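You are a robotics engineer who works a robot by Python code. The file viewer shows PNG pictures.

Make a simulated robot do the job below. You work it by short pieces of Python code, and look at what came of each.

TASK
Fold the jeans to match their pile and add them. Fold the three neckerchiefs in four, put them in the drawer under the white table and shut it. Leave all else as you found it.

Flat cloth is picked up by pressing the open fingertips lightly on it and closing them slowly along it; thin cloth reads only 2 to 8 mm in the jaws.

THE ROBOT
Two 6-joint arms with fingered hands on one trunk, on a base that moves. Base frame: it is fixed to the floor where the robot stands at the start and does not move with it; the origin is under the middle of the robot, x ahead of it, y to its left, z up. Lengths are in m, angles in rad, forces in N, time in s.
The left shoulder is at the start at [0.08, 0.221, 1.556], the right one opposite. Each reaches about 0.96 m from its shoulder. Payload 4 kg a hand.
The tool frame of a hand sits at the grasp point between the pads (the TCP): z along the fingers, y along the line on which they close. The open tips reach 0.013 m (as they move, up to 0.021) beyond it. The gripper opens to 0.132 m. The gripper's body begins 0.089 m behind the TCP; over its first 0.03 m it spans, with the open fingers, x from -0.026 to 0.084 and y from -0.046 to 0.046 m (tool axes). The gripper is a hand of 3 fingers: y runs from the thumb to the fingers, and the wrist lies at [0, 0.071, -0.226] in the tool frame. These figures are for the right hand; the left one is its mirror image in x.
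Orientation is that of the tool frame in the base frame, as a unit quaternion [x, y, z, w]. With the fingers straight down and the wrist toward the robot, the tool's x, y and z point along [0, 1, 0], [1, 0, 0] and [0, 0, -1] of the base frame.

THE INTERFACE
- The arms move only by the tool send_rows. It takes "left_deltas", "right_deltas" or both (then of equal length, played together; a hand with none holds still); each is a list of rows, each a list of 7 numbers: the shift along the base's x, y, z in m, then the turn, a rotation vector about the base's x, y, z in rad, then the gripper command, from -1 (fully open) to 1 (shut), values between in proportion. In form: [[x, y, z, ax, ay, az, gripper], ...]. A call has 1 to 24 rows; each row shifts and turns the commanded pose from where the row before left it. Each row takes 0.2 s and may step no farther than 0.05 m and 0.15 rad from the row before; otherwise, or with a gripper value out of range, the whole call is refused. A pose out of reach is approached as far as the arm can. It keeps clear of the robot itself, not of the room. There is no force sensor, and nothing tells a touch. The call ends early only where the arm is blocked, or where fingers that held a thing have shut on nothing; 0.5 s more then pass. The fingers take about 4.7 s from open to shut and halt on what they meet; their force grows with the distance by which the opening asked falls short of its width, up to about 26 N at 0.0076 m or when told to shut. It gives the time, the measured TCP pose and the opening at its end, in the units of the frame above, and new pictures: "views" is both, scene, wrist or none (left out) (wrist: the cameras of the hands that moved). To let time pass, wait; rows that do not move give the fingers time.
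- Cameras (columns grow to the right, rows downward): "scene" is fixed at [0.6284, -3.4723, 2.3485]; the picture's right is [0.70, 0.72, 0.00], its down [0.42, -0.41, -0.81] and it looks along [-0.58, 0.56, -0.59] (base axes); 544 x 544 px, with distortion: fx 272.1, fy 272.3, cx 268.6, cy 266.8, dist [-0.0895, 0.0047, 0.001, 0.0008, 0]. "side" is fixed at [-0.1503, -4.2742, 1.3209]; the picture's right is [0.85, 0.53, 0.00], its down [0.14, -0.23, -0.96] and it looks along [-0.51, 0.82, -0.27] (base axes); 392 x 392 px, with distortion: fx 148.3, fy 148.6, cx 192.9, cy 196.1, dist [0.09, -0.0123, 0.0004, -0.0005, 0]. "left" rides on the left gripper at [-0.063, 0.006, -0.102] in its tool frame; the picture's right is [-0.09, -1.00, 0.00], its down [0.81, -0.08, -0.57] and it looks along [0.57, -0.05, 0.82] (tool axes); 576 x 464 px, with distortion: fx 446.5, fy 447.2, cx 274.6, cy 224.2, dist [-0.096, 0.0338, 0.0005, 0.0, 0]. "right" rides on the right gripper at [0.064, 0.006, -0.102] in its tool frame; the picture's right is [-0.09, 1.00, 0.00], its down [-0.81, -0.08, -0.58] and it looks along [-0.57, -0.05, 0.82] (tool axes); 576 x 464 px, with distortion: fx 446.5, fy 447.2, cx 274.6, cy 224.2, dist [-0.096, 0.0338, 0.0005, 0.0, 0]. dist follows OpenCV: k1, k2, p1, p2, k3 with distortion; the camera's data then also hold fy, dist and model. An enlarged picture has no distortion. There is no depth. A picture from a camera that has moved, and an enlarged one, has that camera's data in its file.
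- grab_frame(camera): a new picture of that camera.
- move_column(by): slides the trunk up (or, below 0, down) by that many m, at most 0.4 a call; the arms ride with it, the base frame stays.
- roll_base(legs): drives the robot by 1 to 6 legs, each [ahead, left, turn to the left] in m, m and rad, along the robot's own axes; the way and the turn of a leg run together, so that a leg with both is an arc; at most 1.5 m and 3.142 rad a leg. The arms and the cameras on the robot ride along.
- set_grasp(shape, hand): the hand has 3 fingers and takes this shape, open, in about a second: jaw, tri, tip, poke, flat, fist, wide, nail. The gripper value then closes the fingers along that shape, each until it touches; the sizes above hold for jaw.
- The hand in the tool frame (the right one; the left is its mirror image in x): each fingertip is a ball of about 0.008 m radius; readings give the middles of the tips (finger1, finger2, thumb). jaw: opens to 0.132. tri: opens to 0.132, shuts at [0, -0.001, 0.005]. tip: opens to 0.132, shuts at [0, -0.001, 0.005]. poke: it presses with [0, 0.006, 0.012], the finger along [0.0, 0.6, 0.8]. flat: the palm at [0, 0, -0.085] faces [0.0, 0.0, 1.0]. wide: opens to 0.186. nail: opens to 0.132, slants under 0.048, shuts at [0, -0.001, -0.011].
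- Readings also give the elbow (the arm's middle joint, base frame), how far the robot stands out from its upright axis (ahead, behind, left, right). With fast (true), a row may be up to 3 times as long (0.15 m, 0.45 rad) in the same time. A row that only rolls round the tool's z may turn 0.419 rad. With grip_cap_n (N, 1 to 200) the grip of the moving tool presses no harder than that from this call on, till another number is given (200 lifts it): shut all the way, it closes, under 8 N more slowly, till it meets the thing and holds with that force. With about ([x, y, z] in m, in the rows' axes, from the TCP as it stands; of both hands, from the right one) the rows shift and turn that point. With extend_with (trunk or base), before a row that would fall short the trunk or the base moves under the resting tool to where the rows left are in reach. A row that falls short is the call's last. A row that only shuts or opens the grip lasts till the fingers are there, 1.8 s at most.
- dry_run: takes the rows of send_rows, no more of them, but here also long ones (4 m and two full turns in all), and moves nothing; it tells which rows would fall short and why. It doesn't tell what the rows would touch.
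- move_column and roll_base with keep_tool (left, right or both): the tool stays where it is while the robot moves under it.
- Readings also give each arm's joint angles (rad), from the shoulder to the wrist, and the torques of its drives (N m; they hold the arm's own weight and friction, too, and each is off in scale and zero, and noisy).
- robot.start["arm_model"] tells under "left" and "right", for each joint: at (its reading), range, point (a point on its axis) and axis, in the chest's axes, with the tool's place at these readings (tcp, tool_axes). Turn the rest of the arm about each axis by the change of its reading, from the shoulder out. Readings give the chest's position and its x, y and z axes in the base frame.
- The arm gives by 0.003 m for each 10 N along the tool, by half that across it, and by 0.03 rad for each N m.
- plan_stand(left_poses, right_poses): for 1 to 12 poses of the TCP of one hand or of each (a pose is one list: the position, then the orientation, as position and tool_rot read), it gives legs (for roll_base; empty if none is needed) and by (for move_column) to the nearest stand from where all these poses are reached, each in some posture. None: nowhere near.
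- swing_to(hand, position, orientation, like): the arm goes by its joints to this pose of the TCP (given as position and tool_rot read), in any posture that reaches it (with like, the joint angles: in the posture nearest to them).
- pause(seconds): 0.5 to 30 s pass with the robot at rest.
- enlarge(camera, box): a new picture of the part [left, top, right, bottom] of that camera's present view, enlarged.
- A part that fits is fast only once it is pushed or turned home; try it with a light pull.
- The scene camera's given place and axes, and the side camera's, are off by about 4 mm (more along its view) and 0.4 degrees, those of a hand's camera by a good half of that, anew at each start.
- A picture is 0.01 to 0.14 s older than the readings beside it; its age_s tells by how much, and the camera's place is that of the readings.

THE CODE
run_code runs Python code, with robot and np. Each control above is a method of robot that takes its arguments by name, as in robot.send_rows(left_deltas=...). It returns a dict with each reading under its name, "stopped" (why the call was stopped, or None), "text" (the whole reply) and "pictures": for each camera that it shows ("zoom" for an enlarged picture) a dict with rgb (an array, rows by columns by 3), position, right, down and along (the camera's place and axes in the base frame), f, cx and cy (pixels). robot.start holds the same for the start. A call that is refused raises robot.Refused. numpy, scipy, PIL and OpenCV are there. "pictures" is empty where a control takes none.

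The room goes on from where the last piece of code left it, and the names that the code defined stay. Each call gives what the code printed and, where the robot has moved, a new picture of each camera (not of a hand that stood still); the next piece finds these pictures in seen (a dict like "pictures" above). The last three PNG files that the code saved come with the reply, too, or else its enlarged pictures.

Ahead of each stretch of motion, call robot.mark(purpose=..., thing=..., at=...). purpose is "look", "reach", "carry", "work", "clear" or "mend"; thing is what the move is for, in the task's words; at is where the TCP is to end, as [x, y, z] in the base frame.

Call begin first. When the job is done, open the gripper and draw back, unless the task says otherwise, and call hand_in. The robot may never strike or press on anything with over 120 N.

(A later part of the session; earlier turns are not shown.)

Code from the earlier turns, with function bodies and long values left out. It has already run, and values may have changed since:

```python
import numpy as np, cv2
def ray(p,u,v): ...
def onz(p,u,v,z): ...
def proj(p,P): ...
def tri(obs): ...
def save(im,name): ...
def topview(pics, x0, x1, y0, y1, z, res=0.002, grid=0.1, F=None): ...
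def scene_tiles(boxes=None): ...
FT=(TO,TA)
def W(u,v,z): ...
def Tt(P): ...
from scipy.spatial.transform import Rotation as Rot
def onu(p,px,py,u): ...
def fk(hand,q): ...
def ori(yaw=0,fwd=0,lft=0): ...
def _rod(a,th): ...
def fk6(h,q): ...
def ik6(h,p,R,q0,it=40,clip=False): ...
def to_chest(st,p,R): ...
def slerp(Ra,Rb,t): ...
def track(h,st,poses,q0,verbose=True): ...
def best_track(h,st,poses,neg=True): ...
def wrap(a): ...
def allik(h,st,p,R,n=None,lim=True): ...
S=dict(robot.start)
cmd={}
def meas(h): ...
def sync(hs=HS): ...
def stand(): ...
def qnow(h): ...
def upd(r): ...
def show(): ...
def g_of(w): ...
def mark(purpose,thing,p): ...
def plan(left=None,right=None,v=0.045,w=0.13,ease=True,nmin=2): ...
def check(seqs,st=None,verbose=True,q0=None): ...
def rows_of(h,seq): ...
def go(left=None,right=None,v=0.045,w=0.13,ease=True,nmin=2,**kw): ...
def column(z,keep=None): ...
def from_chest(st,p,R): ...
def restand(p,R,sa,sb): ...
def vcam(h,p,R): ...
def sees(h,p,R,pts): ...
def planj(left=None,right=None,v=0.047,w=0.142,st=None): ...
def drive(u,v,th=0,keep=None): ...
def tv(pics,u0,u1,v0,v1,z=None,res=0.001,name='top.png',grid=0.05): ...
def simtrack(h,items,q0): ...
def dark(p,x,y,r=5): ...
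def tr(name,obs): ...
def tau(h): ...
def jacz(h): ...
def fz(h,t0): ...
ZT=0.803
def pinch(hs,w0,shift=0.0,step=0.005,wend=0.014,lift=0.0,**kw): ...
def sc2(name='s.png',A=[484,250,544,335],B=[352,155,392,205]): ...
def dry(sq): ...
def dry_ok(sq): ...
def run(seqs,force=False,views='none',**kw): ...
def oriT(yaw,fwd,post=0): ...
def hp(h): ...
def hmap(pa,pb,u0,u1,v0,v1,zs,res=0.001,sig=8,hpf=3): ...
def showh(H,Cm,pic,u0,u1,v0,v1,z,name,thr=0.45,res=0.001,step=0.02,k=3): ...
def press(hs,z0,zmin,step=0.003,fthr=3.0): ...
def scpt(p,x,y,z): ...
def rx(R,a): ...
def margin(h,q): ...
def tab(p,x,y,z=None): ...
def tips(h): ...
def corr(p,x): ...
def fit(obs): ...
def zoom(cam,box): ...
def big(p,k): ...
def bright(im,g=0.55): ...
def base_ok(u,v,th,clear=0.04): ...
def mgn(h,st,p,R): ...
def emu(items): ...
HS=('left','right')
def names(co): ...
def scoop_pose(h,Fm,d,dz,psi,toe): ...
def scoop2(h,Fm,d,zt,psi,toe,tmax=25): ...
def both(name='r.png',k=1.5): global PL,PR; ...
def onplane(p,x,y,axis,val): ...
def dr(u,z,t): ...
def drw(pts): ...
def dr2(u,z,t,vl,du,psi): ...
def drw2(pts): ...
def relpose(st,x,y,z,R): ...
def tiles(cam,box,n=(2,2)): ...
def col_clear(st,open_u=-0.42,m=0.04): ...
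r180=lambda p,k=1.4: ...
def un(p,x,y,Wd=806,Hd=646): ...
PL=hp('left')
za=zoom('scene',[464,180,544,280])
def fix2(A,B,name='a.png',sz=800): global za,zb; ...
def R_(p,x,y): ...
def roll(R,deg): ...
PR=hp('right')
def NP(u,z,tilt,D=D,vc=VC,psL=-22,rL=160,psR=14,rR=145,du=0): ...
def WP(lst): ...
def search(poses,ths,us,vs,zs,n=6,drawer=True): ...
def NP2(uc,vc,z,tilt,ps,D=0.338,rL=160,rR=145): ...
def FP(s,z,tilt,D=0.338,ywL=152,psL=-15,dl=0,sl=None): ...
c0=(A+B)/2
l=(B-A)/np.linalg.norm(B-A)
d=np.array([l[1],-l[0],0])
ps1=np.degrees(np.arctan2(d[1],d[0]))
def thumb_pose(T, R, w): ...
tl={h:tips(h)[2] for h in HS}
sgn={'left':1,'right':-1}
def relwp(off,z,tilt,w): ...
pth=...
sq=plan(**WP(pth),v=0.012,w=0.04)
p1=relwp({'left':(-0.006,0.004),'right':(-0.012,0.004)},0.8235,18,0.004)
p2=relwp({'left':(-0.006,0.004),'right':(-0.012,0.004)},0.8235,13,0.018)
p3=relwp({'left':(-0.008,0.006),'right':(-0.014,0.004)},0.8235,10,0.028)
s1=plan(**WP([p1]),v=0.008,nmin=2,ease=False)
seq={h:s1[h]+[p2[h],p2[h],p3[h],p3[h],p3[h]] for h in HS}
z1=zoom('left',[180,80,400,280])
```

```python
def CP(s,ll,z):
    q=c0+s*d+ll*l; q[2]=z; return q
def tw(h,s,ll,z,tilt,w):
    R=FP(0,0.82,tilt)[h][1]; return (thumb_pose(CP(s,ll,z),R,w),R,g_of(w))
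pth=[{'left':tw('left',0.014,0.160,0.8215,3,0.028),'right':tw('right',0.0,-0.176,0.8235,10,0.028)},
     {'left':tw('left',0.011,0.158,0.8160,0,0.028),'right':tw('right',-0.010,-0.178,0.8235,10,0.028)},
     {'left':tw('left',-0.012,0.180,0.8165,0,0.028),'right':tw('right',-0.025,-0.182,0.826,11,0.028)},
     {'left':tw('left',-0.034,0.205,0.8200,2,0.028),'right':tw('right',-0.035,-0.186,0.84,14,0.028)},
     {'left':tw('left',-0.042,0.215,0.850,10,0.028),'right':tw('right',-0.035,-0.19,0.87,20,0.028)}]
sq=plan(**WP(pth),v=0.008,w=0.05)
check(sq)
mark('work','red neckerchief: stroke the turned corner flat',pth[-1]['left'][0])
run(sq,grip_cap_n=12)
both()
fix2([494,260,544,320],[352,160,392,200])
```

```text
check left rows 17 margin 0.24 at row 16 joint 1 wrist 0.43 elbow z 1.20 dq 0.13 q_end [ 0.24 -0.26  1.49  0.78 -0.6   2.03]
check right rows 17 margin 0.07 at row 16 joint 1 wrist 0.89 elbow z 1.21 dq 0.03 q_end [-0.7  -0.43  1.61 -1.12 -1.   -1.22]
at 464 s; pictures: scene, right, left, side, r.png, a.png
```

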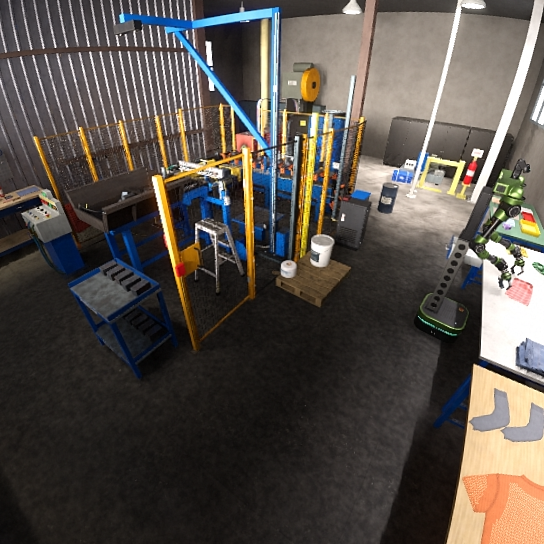

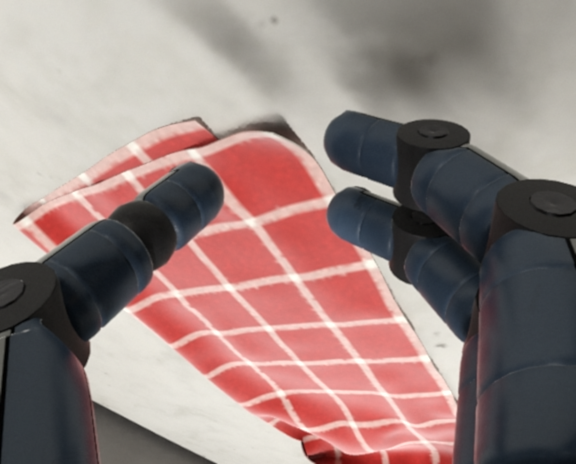

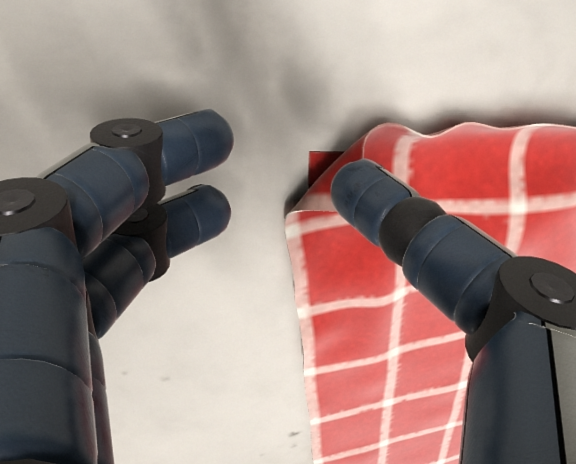

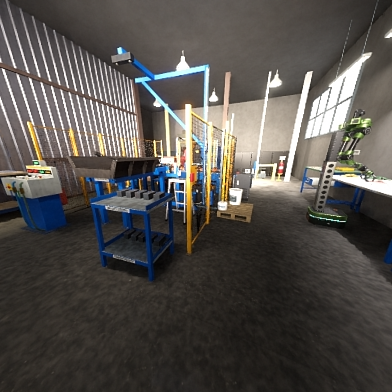

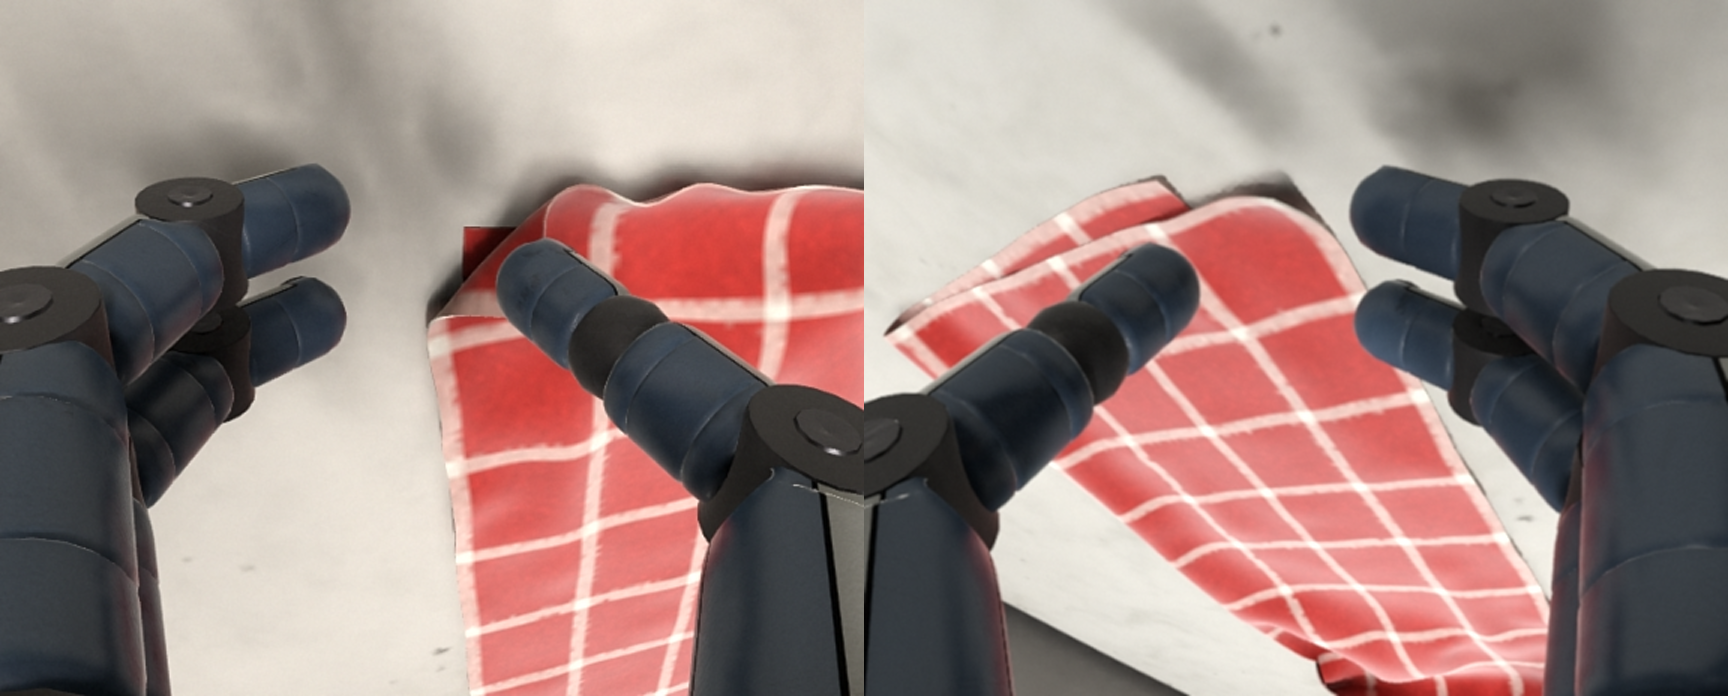

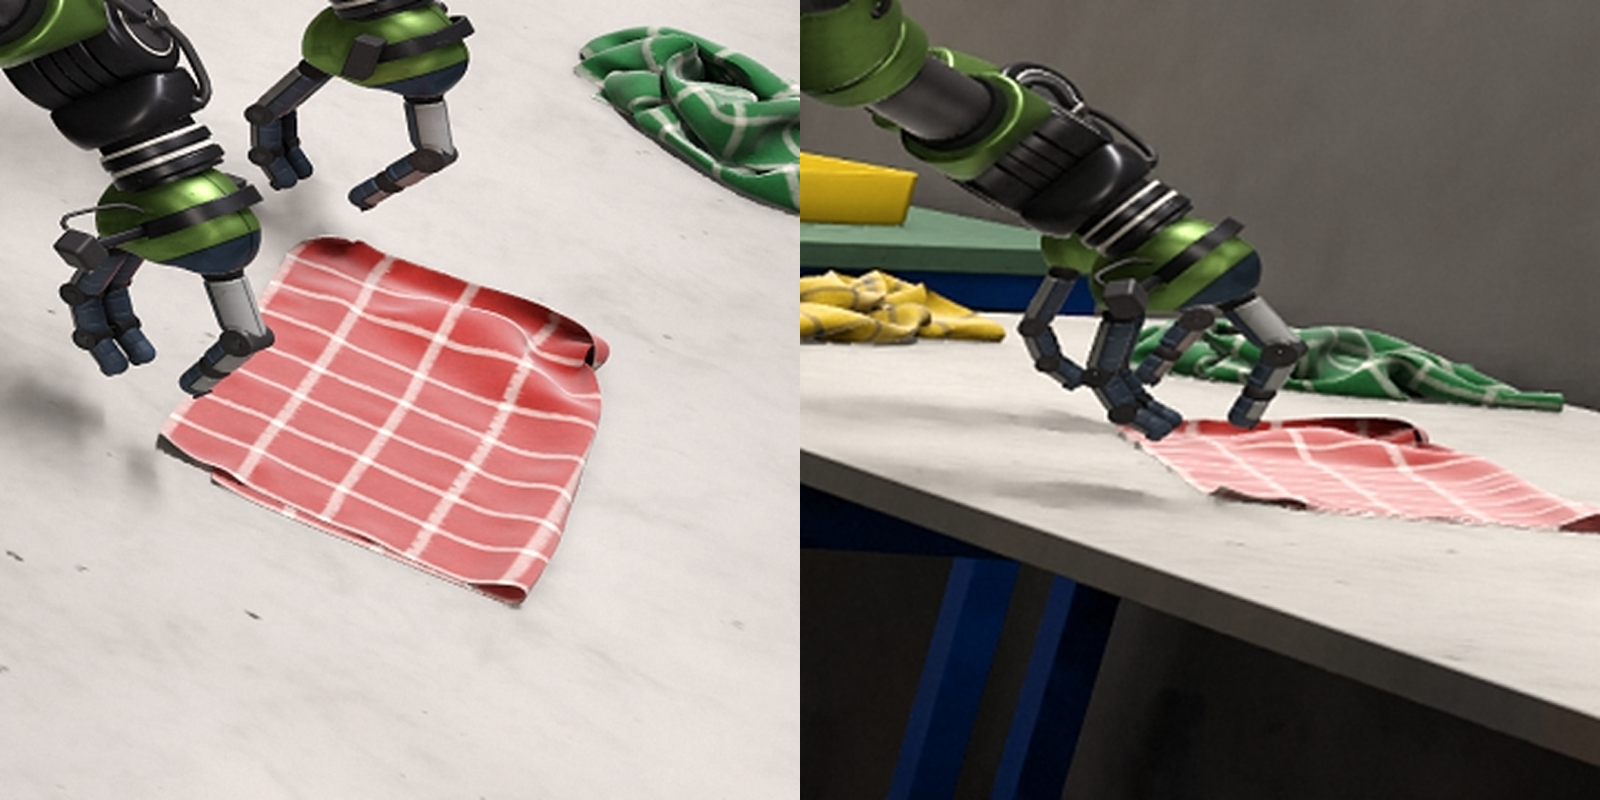

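```python
FC=(W(c0[0],c0[1],0)[:2], FT[1]+np.radians(ps1))
a=topview([za],-0.12,0.26,-0.26,0.28,ZT+0.006,0.0007,0.05,FC)
b=topview([PL],-0.12,0.26,-0.26,0.28,ZT+0.008,0.0007,0.05,FC)
c=topview([PR],-0.12,0.26,-0.26,0.28,ZT+0.008,0.0007,0.05,FC)
save(np.hstack([a,b]),'t.png'); save(c,'t2.png')
z1=zoom('left',[260,80,460,240]); save(z1['rgb'],'z.png')
```

```text
at 464 s; pictures: t.png, t2.png, z.png
```

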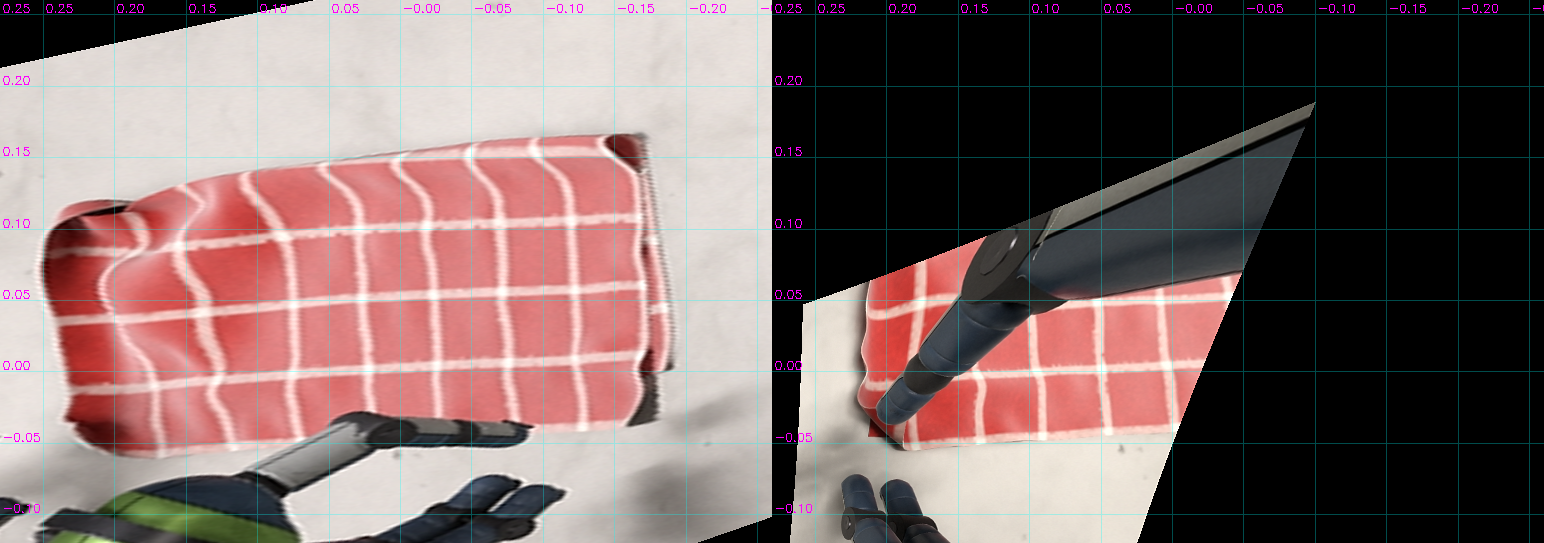

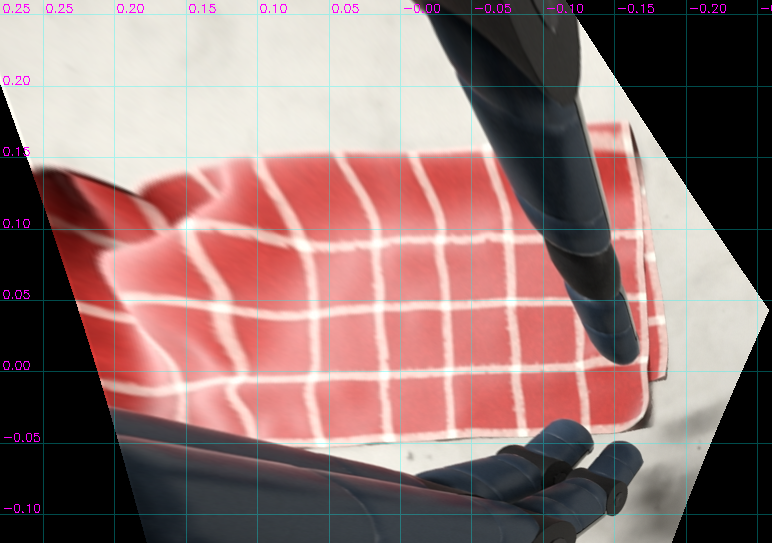

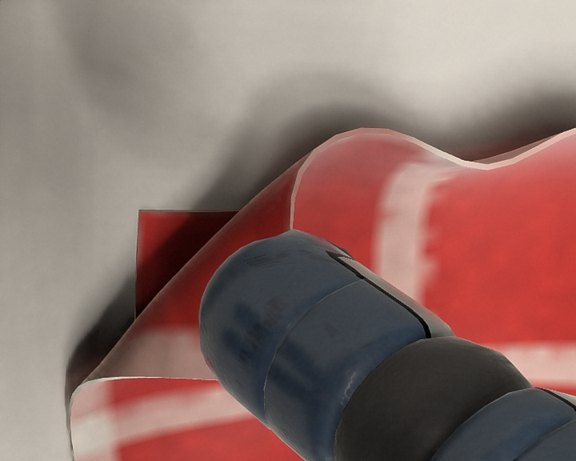

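```python
def fw(h,s,ll,z,R,w):
    return (CP(s,ll,z)-R@np.array([0,w/2+0.0085,0.005]),R,g_of(w))
def level(R):
    # turn about tool y so that both fingertips are at the same height
    x=R[:,0]; a=np.arctan2(R[2,0],-R[2,2])
    for s in (1,-1):
        Q=R@Rot.from_euler('y',s*a).as_matrix()
        if abs(Q[2,0])<1e-3: return Q
    return R
Rr=level(FP(0,0.82,20)['right'][1]); print(Rr.round(2))
pth=[fw('right',0.05,-0.14,0.865,Rr,0.028),fw('right',0.110,-0.120,0.84,Rr,0.028),fw('right',0.112,-0.118,0.8175,Rr,0.028)]
sq=plan(right=pth,v=[0.03,0.03,0.008])
check(sq)
mark('mend','red neckerchief: slide the top layer back onto the lower one',pth[-1][0])
run({'right':sq['right'][:-2]},grip_cap_n=12)
t0=tau('right'); print(np.round(tips('right'),4))
run({'right':sq['right'][-2:]},grip_cap_n=12)
print(np.round(tips('right'),4),meas('right')[0]-cmd['right'][0],fz('right',t0))
both()
```

```text
[[-0.68 -0.7   0.2 ]
 [-0.73  0.66 -0.19]
 [ 0.   -0.28 -0.96]]
check right rows 11 margin 0.11 at row 0 joint 1 wrist 0.89 elbow z 1.20 dq 0.16 q_end [-0.44  0.21  0.87 -1.18 -0.89 -1.37]
[[ 0.3614 -1.1185  0.8282]
 [ 0.3777 -1.1005  0.8276]
 [ 0.401  -1.139   0.8409]]
[[ 0.3623 -1.1174  0.8181]
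 [ 0.3787 -1.0994  0.8175]
 [ 0.402  -1.1378  0.8307]] [ 0.0010533   0.00089809 -0.0004035 ] -0.23234165576933236
at 467 s; pictures: scene, right, side, r.png
```

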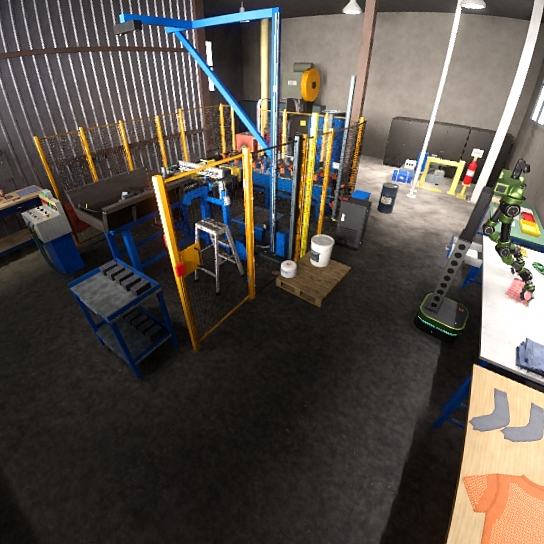

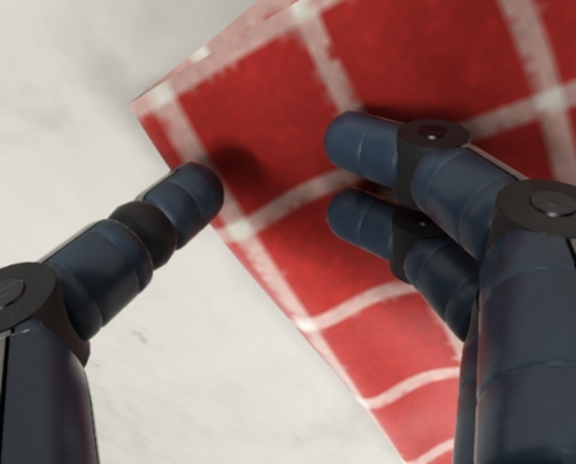

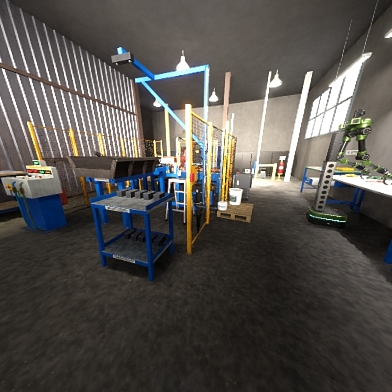

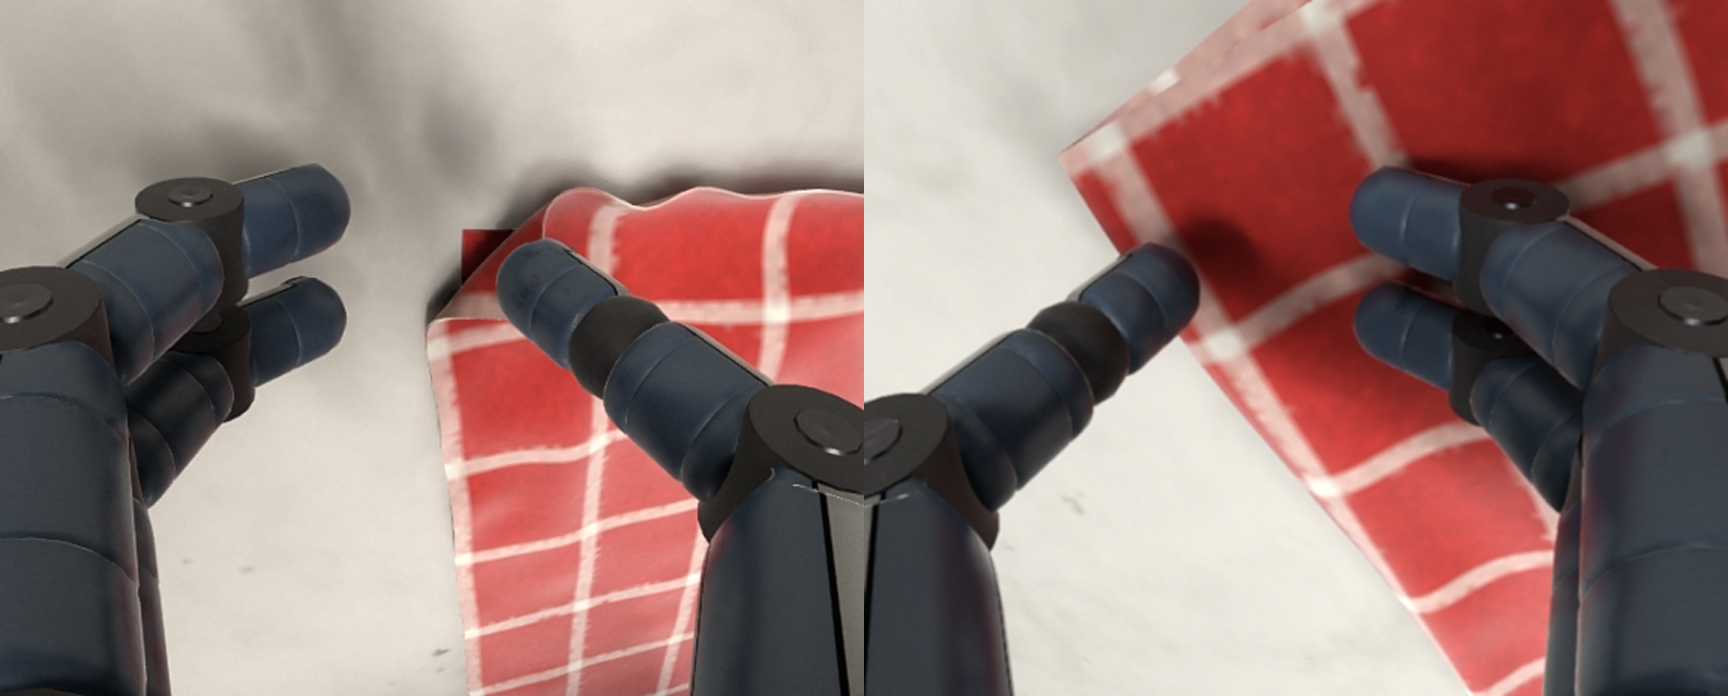

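```python
pth=[fw('right',0.112,-0.118,0.8135,Rr,0.028),fw('right',0.130,-0.124,0.8135,Rr,0.028)]
sq=plan(right=pth,v=0.005,ease=False)
run(sq,grip_cap_n=12)
print(np.round(tips('right'),4),meas('right')[0]-cmd['right'][0],fz('right',t0))
both()
fix2([494,260,544,320],[352,160,392,200])
a=topview([za],-0.12,0.26,-0.26,0.28,ZT+0.006,0.0007,0.05,FC); save(a,'t.png')
```

```text
[[ 0.3767 -1.1297  0.8142]
 [ 0.393  -1.1117  0.8136]
 [ 0.4163 -1.1501  0.8269]] [ 0.00061113  0.0004953  -0.0003035 ] -1.2997220131338094
at 468 s; pictures: scene, right, side, r.png, a.png, t.png
```

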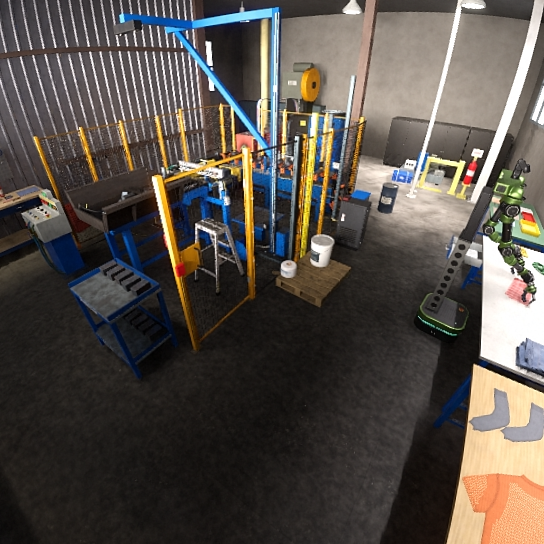

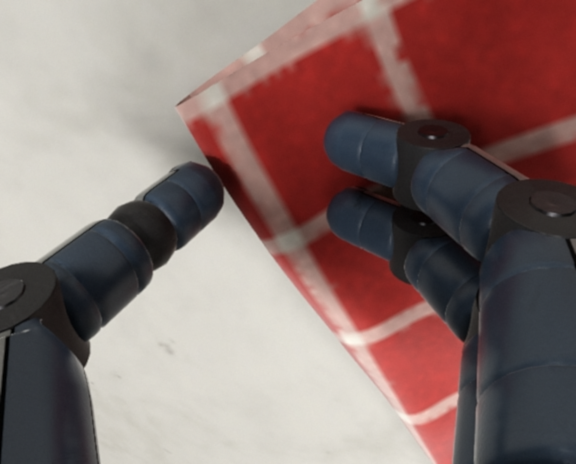

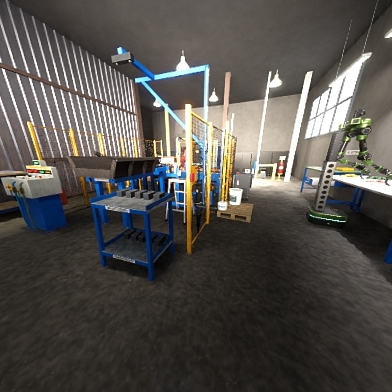

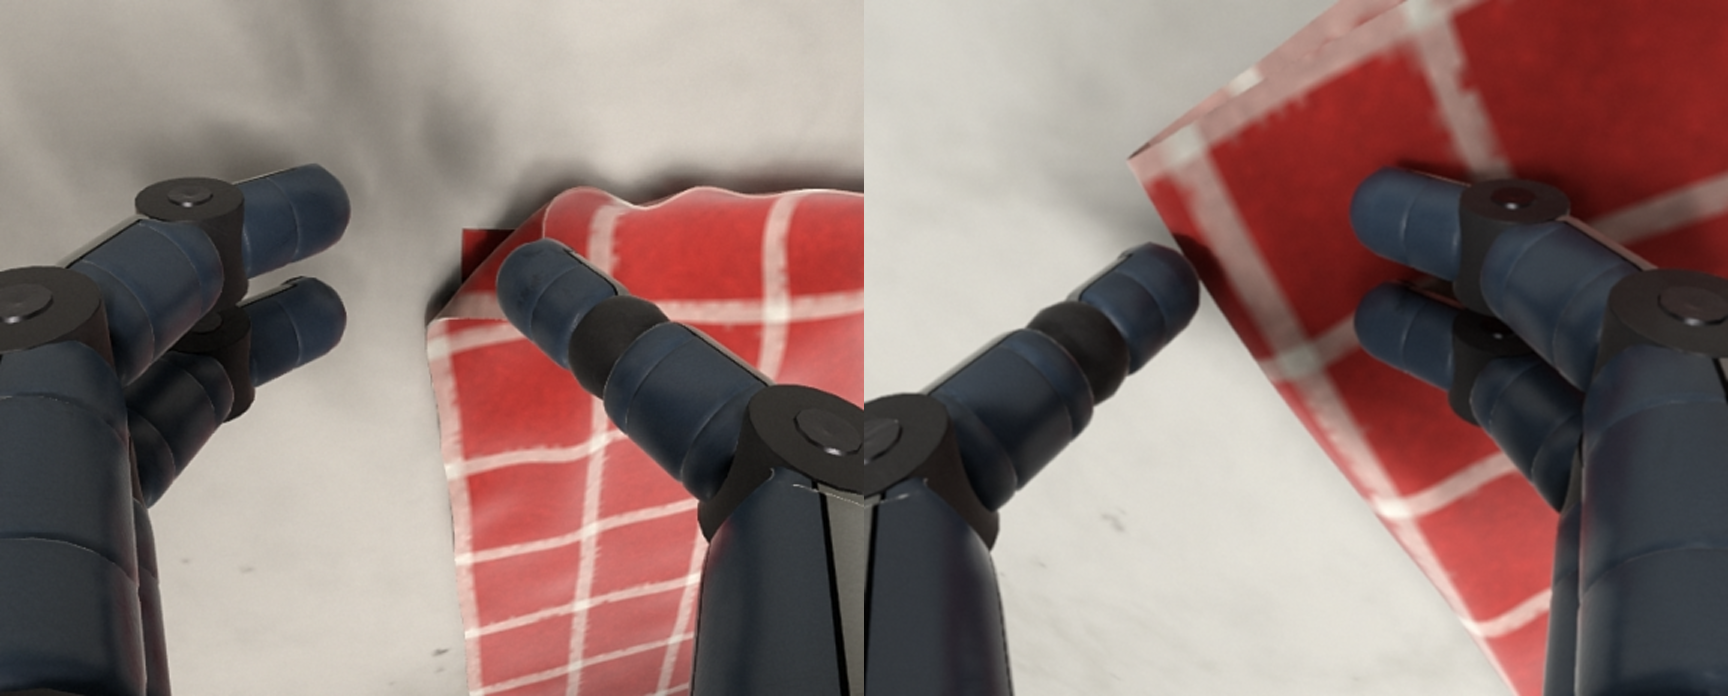

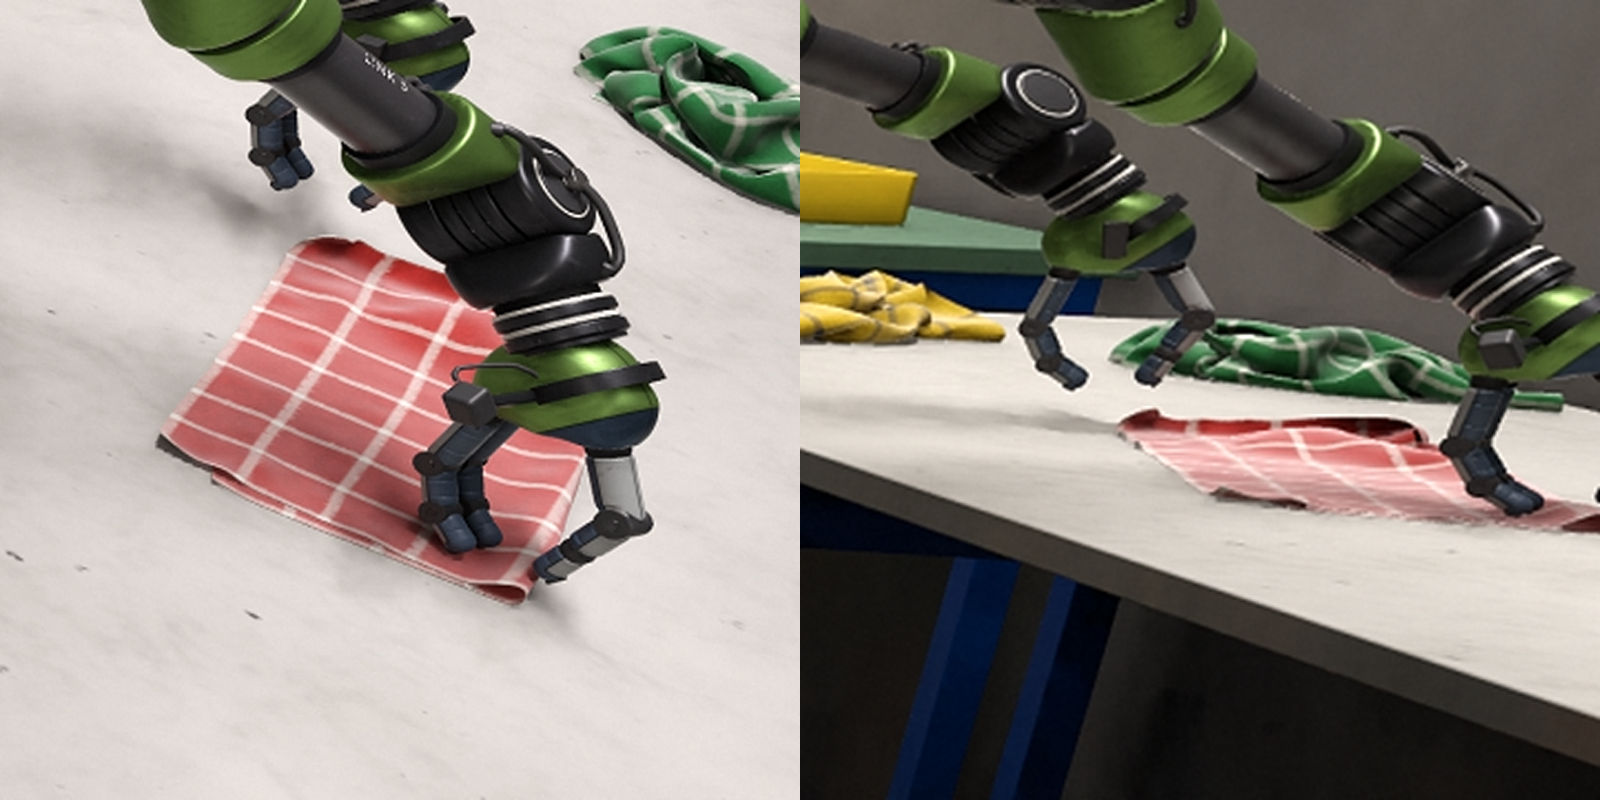

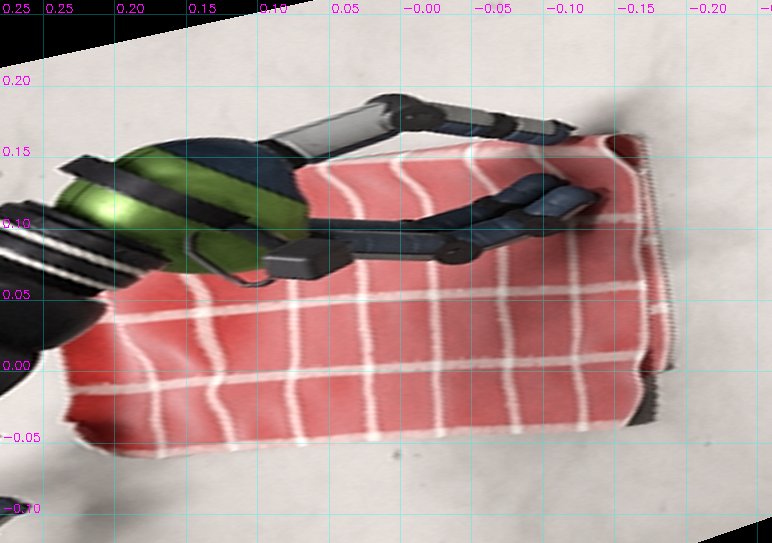

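```python
t0=tau('right')
pth=[fw('right',0.129,-0.124,0.8100,Rr,0.028),fw('right',0.146,-0.130,0.8100,Rr,0.028)]
sq=plan(right=pth,v=0.005,ease=False)
run(sq,grip_cap_n=12)
print(np.round(tips('right'),4),meas('right')[0]-cmd['right'][0],fz('right',t0))
both()
fix2([494,260,544,320],[352,160,392,200])
a=topview([za],-0.12,0.26,-0.26,0.28,ZT+0.003,0.0007,0.05,FC); save(a,'t.png')
```

```text
[[ 0.3898 -1.1405  0.8107]
 [ 0.4061 -1.1225  0.8101]
 [ 0.4294 -1.161   0.8234]] [ 0.0008131  0.0008695 -0.0003035] -0.34012878198368046
at 470 s; pictures: scene, right, side, r.png, a.png, t.png
```

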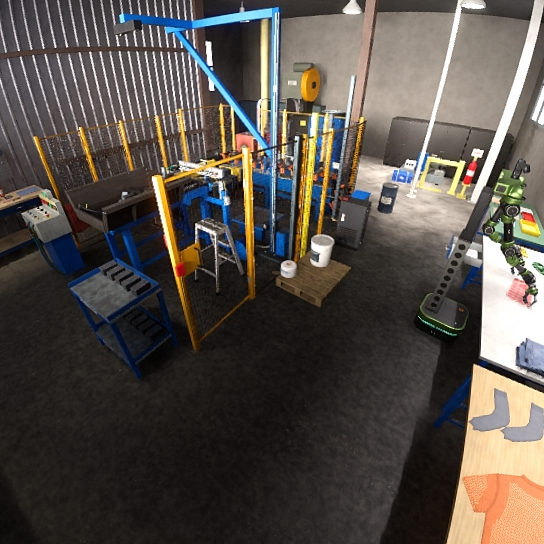

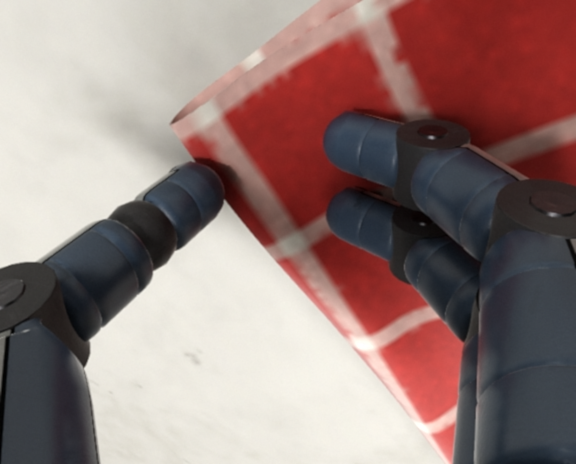

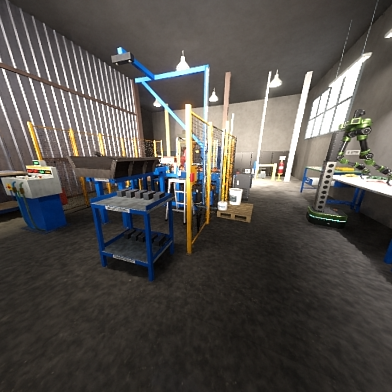

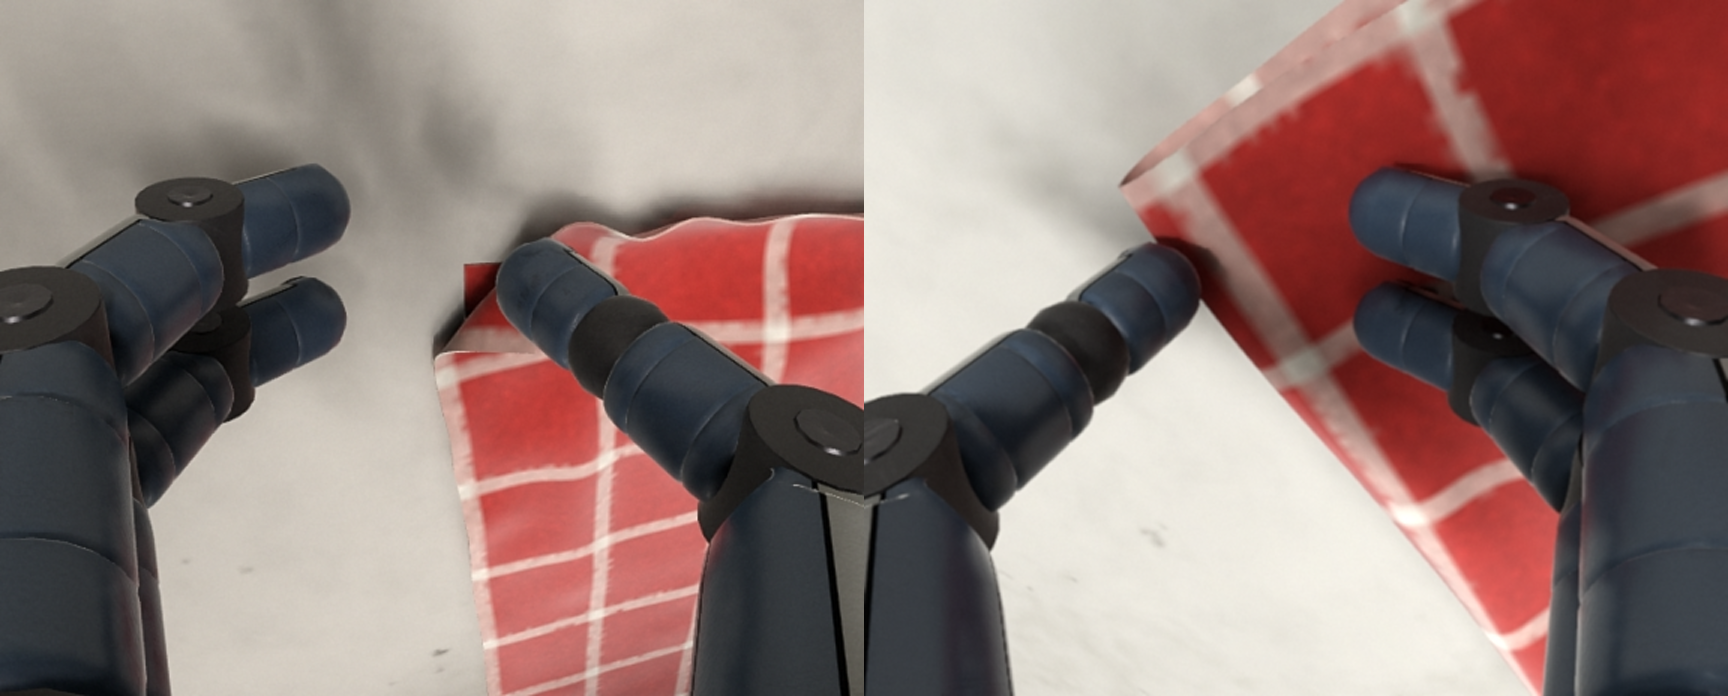

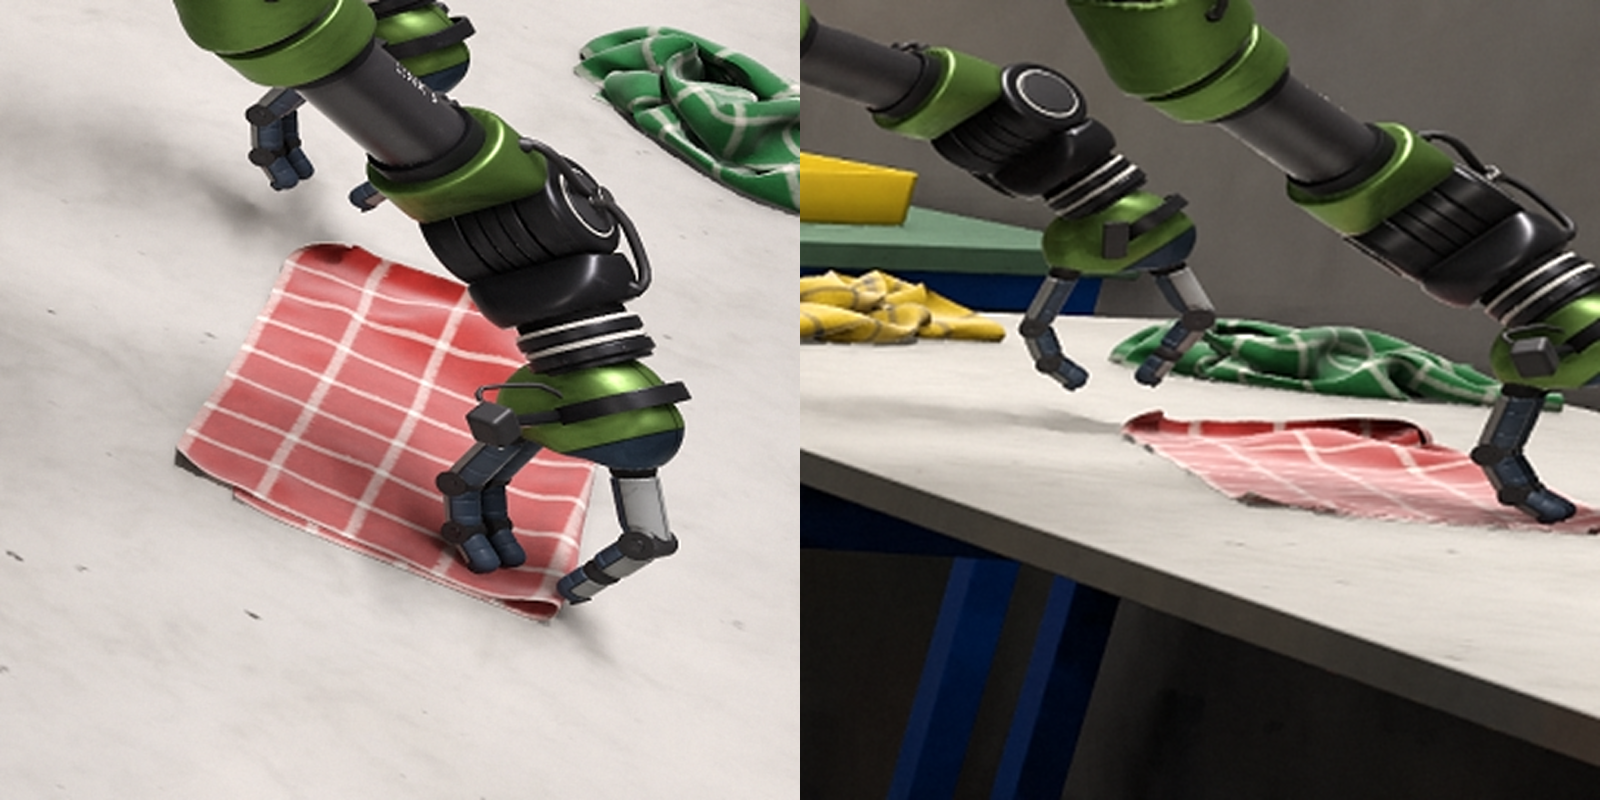

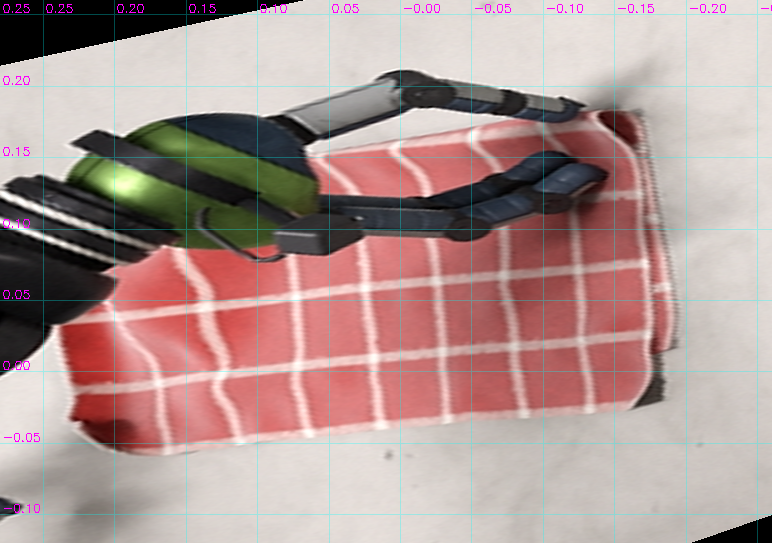

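```python
def flatR(ydir):
    y=np.array([ydir[0],ydir[1],0.]); y/=np.linalg.norm(y); z=np.array([0,0,-1.]); return np.column_stack([np.cross(y,z),y,z])
def span(Fm,T,tipz=0.005):
    Fm=np.array(Fm);T=np.array(T); R=flatR(Fm-T); L=np.linalg.norm((Fm-T)[:2]); p=(Fm+T)/2+np.array([0,0,tipz]); return (p,R,g_of(L-0.017))
h1=span(CP(0.038,-0.195,0.84),CP(0.132,-0.158,0.84))
pth=[fw('right',0.140,-0.132,0.84,Rr,0.028),h1]
sq=plan(right=pth,v=0.025)
check(sq)
print(mgn('right',stand(),*span(CP(0.038,-0.195,0.81),CP(0.132,-0.158,0.81))[:2]),mgn('right',stand(),*span(CP(0.038,-0.195,0.81),CP(0.167,-0.165,0.81))[:2]))
```

```text
check right rows 9 margin -0.20 at row 8 joint 5 wrist 0.54 elbow z 1.20 dq 0.31 q_end [-0.13 -0.03  1.31  0.04 -0.58 -3.2 ]
(np.float64(-0.07364229336502426), array([-0.12542233,  0.01089981,  1.16783546,  0.04607658, -0.48338458,
        3.07561229])) (np.float64(0.09376288553260448), array([-0.12879553,  0.05639174,  1.11464123, -0.16181472, -0.48359862,
       -2.90820711]))
at 470 s; pictures: none, as the robot has not moved
```

```python
def span1(Fp,T,k,toe,tz=0.005):
    # finger at tool x=k*0.012 on Fp, thumb on T; toe = lean about the line
    Fp=np.array(Fp);T=np.array(T); D=np.linalg.norm(Fp-T); L=np.sqrt(D*D-0.012**2)
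    a=np.array([k*0.012,L,0])/D; zt=np.array([0,0,1.]); bt=np.cross(a,zt); Mt=np.column_stack([bt,a,zt])
    aw=(Fp-T)/D; zw=np.array([0,0,-1.]); zw=zw-aw*(zw@aw); zw/=np.linalg.norm(zw); zw=Rot.from_rotvec(aw*np.radians(toe)).apply(zw)
    R=np.column_stack([np.cross(aw,zw),aw,zw])@Mt.T
    p=T-R@np.array([0,-L/2,tz]); other=p+R@np.array([-k*0.012,L/2,tz])
    return (p,R,g_of(L-0.017)),other
st=stand()
for k in (1,-1):
  for toe in (-25,-15,-8,0,8,15,25):
    a,o=span1(CP(0.035,-0.184,0.81),CP(0.132,-0.158,0.81),k,toe); b,_=span1(CP(0.035,-0.184,0.81),CP(0.167,-0.165,0.81),k,toe)
    ma=mgn('right',st,*a[:2]); mb=mgn('right',st,*b[:2])
    print(k,toe,'other l %.3f z %.3f'%((o-c0)@l,o[2]),round(ma[0],2),ma[1].round(2),round(mb[0],2))
print(qnow('right'))
```

```text
1 -25 other l -0.162 z 0.820 0.21 [ 0.08  0.04  1.08  0.7  -0.54  2.79] 0.1
1 -15 other l -0.161 z 0.816 -0.13 [-0.03  0.02  1.15  0.29 -0.49  3.14] 0.02
1 -8 other l -0.160 z 0.813 0.12 [-0.11  0.01  1.17 -0.03 -0.49 -2.88] 0.28
1 0 other l -0.160 z 0.810 0.39 [-0.21  0.02  1.15 -0.36 -0.53 -2.61] 0.53
1 8 other l -0.160 z 0.807 0.55 [-0.29  0.05  1.11 -0.63 -0.6  -2.4 ] 0.61
1 15 other l -0.161 z 0.804 0.58 [-0.37  0.08  1.04 -0.82 -0.68 -2.26] 0.6
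1 25 other l -0.162 z 0.800 0.53 [-0.46  0.16  0.88 -1.04 -0.8  -2.1 ] 0.41
-1 -25 other l -0.204 z 0.800 0.58 [ 0.15  0.08  0.99  1.01 -0.65  2.28] 0.57
-1 -15 other l -0.205 z 0.804 0.47 [ 0.05  0.03  1.1   0.69 -0.54  2.53] 0.22
-1 -8 other l -0.206 z 0.807 0.24 [-0.03  0.02  1.15  0.41 -0.5   2.76] -0.06
-1 0 other l -0.206 z 0.810 -0.06 [-0.12  0.01  1.17  0.06 -0.48  3.06] 0.08
-1 8 other l -0.206 z 0.813 0.06 [-0.22  0.02  1.15 -0.28 -0.51 -2.94] 0.32
-1 15 other l -0.205 z 0.816 0.26 [-0.29  0.05  1.11 -0.54 -0.57 -2.74] 0.48
-1 25 other l -0.204 z 0.820 0.48 [-0.4   0.1   1.   -0.82 -0.67 -2.52] 0.54
[-0.365  0.29   0.724 -1.253 -0.812 -1.323]
at 470 s; pictures: none, as the robot has not moved
```

```python
h1,_=span1(CP(0.035,-0.184,0.83),CP(0.132,-0.158,0.83),-1,15)
pth=[fw('right',0.138,-0.134,0.838,Rr,0.028),h1]
sq=plan(right=pth,v=0.02)
check(sq)
sq['right']+= [sq['right'][-1]]*4
run(sq,grip_cap_n=12)
print(np.round(S['right_fingertips'],4),S['right_grip_width'])
for t in tips('right'): print(t.round(4),'s %.3f l %.3f'%((t-c0)@d,(t-c0)@l))
both()
fix2([494,260,544,320],[352,160,392,200])
a=topview([PR],-0.05,0.23,-0.26,-0.05,0.803,0.0004,0.02,FC); save(a,'t.png')
```

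```text
check right rows 9 margin 0.20 at row 8 joint 5 wrist 0.63 elbow z 1.21 dq 0.21 q_end [-0.29  0.02  1.21 -0.49 -0.63 -2.8 ]
[[ 0.0121  0.0492  0.0055]
 [-0.0116  0.0492  0.0052]
 [ 0.0001 -0.0502  0.004 ]] 0.0828
[ 0.2764 -1.1663  0.835 ] s 0.045 l -0.205
[ 0.2758 -1.1433  0.8293] s 0.036 l -0.183
[ 0.3755 -1.1521  0.8307] s 0.133 l -0.157
at 472 s; pictures: scene, right, side, r.png, a.png, t.png
```

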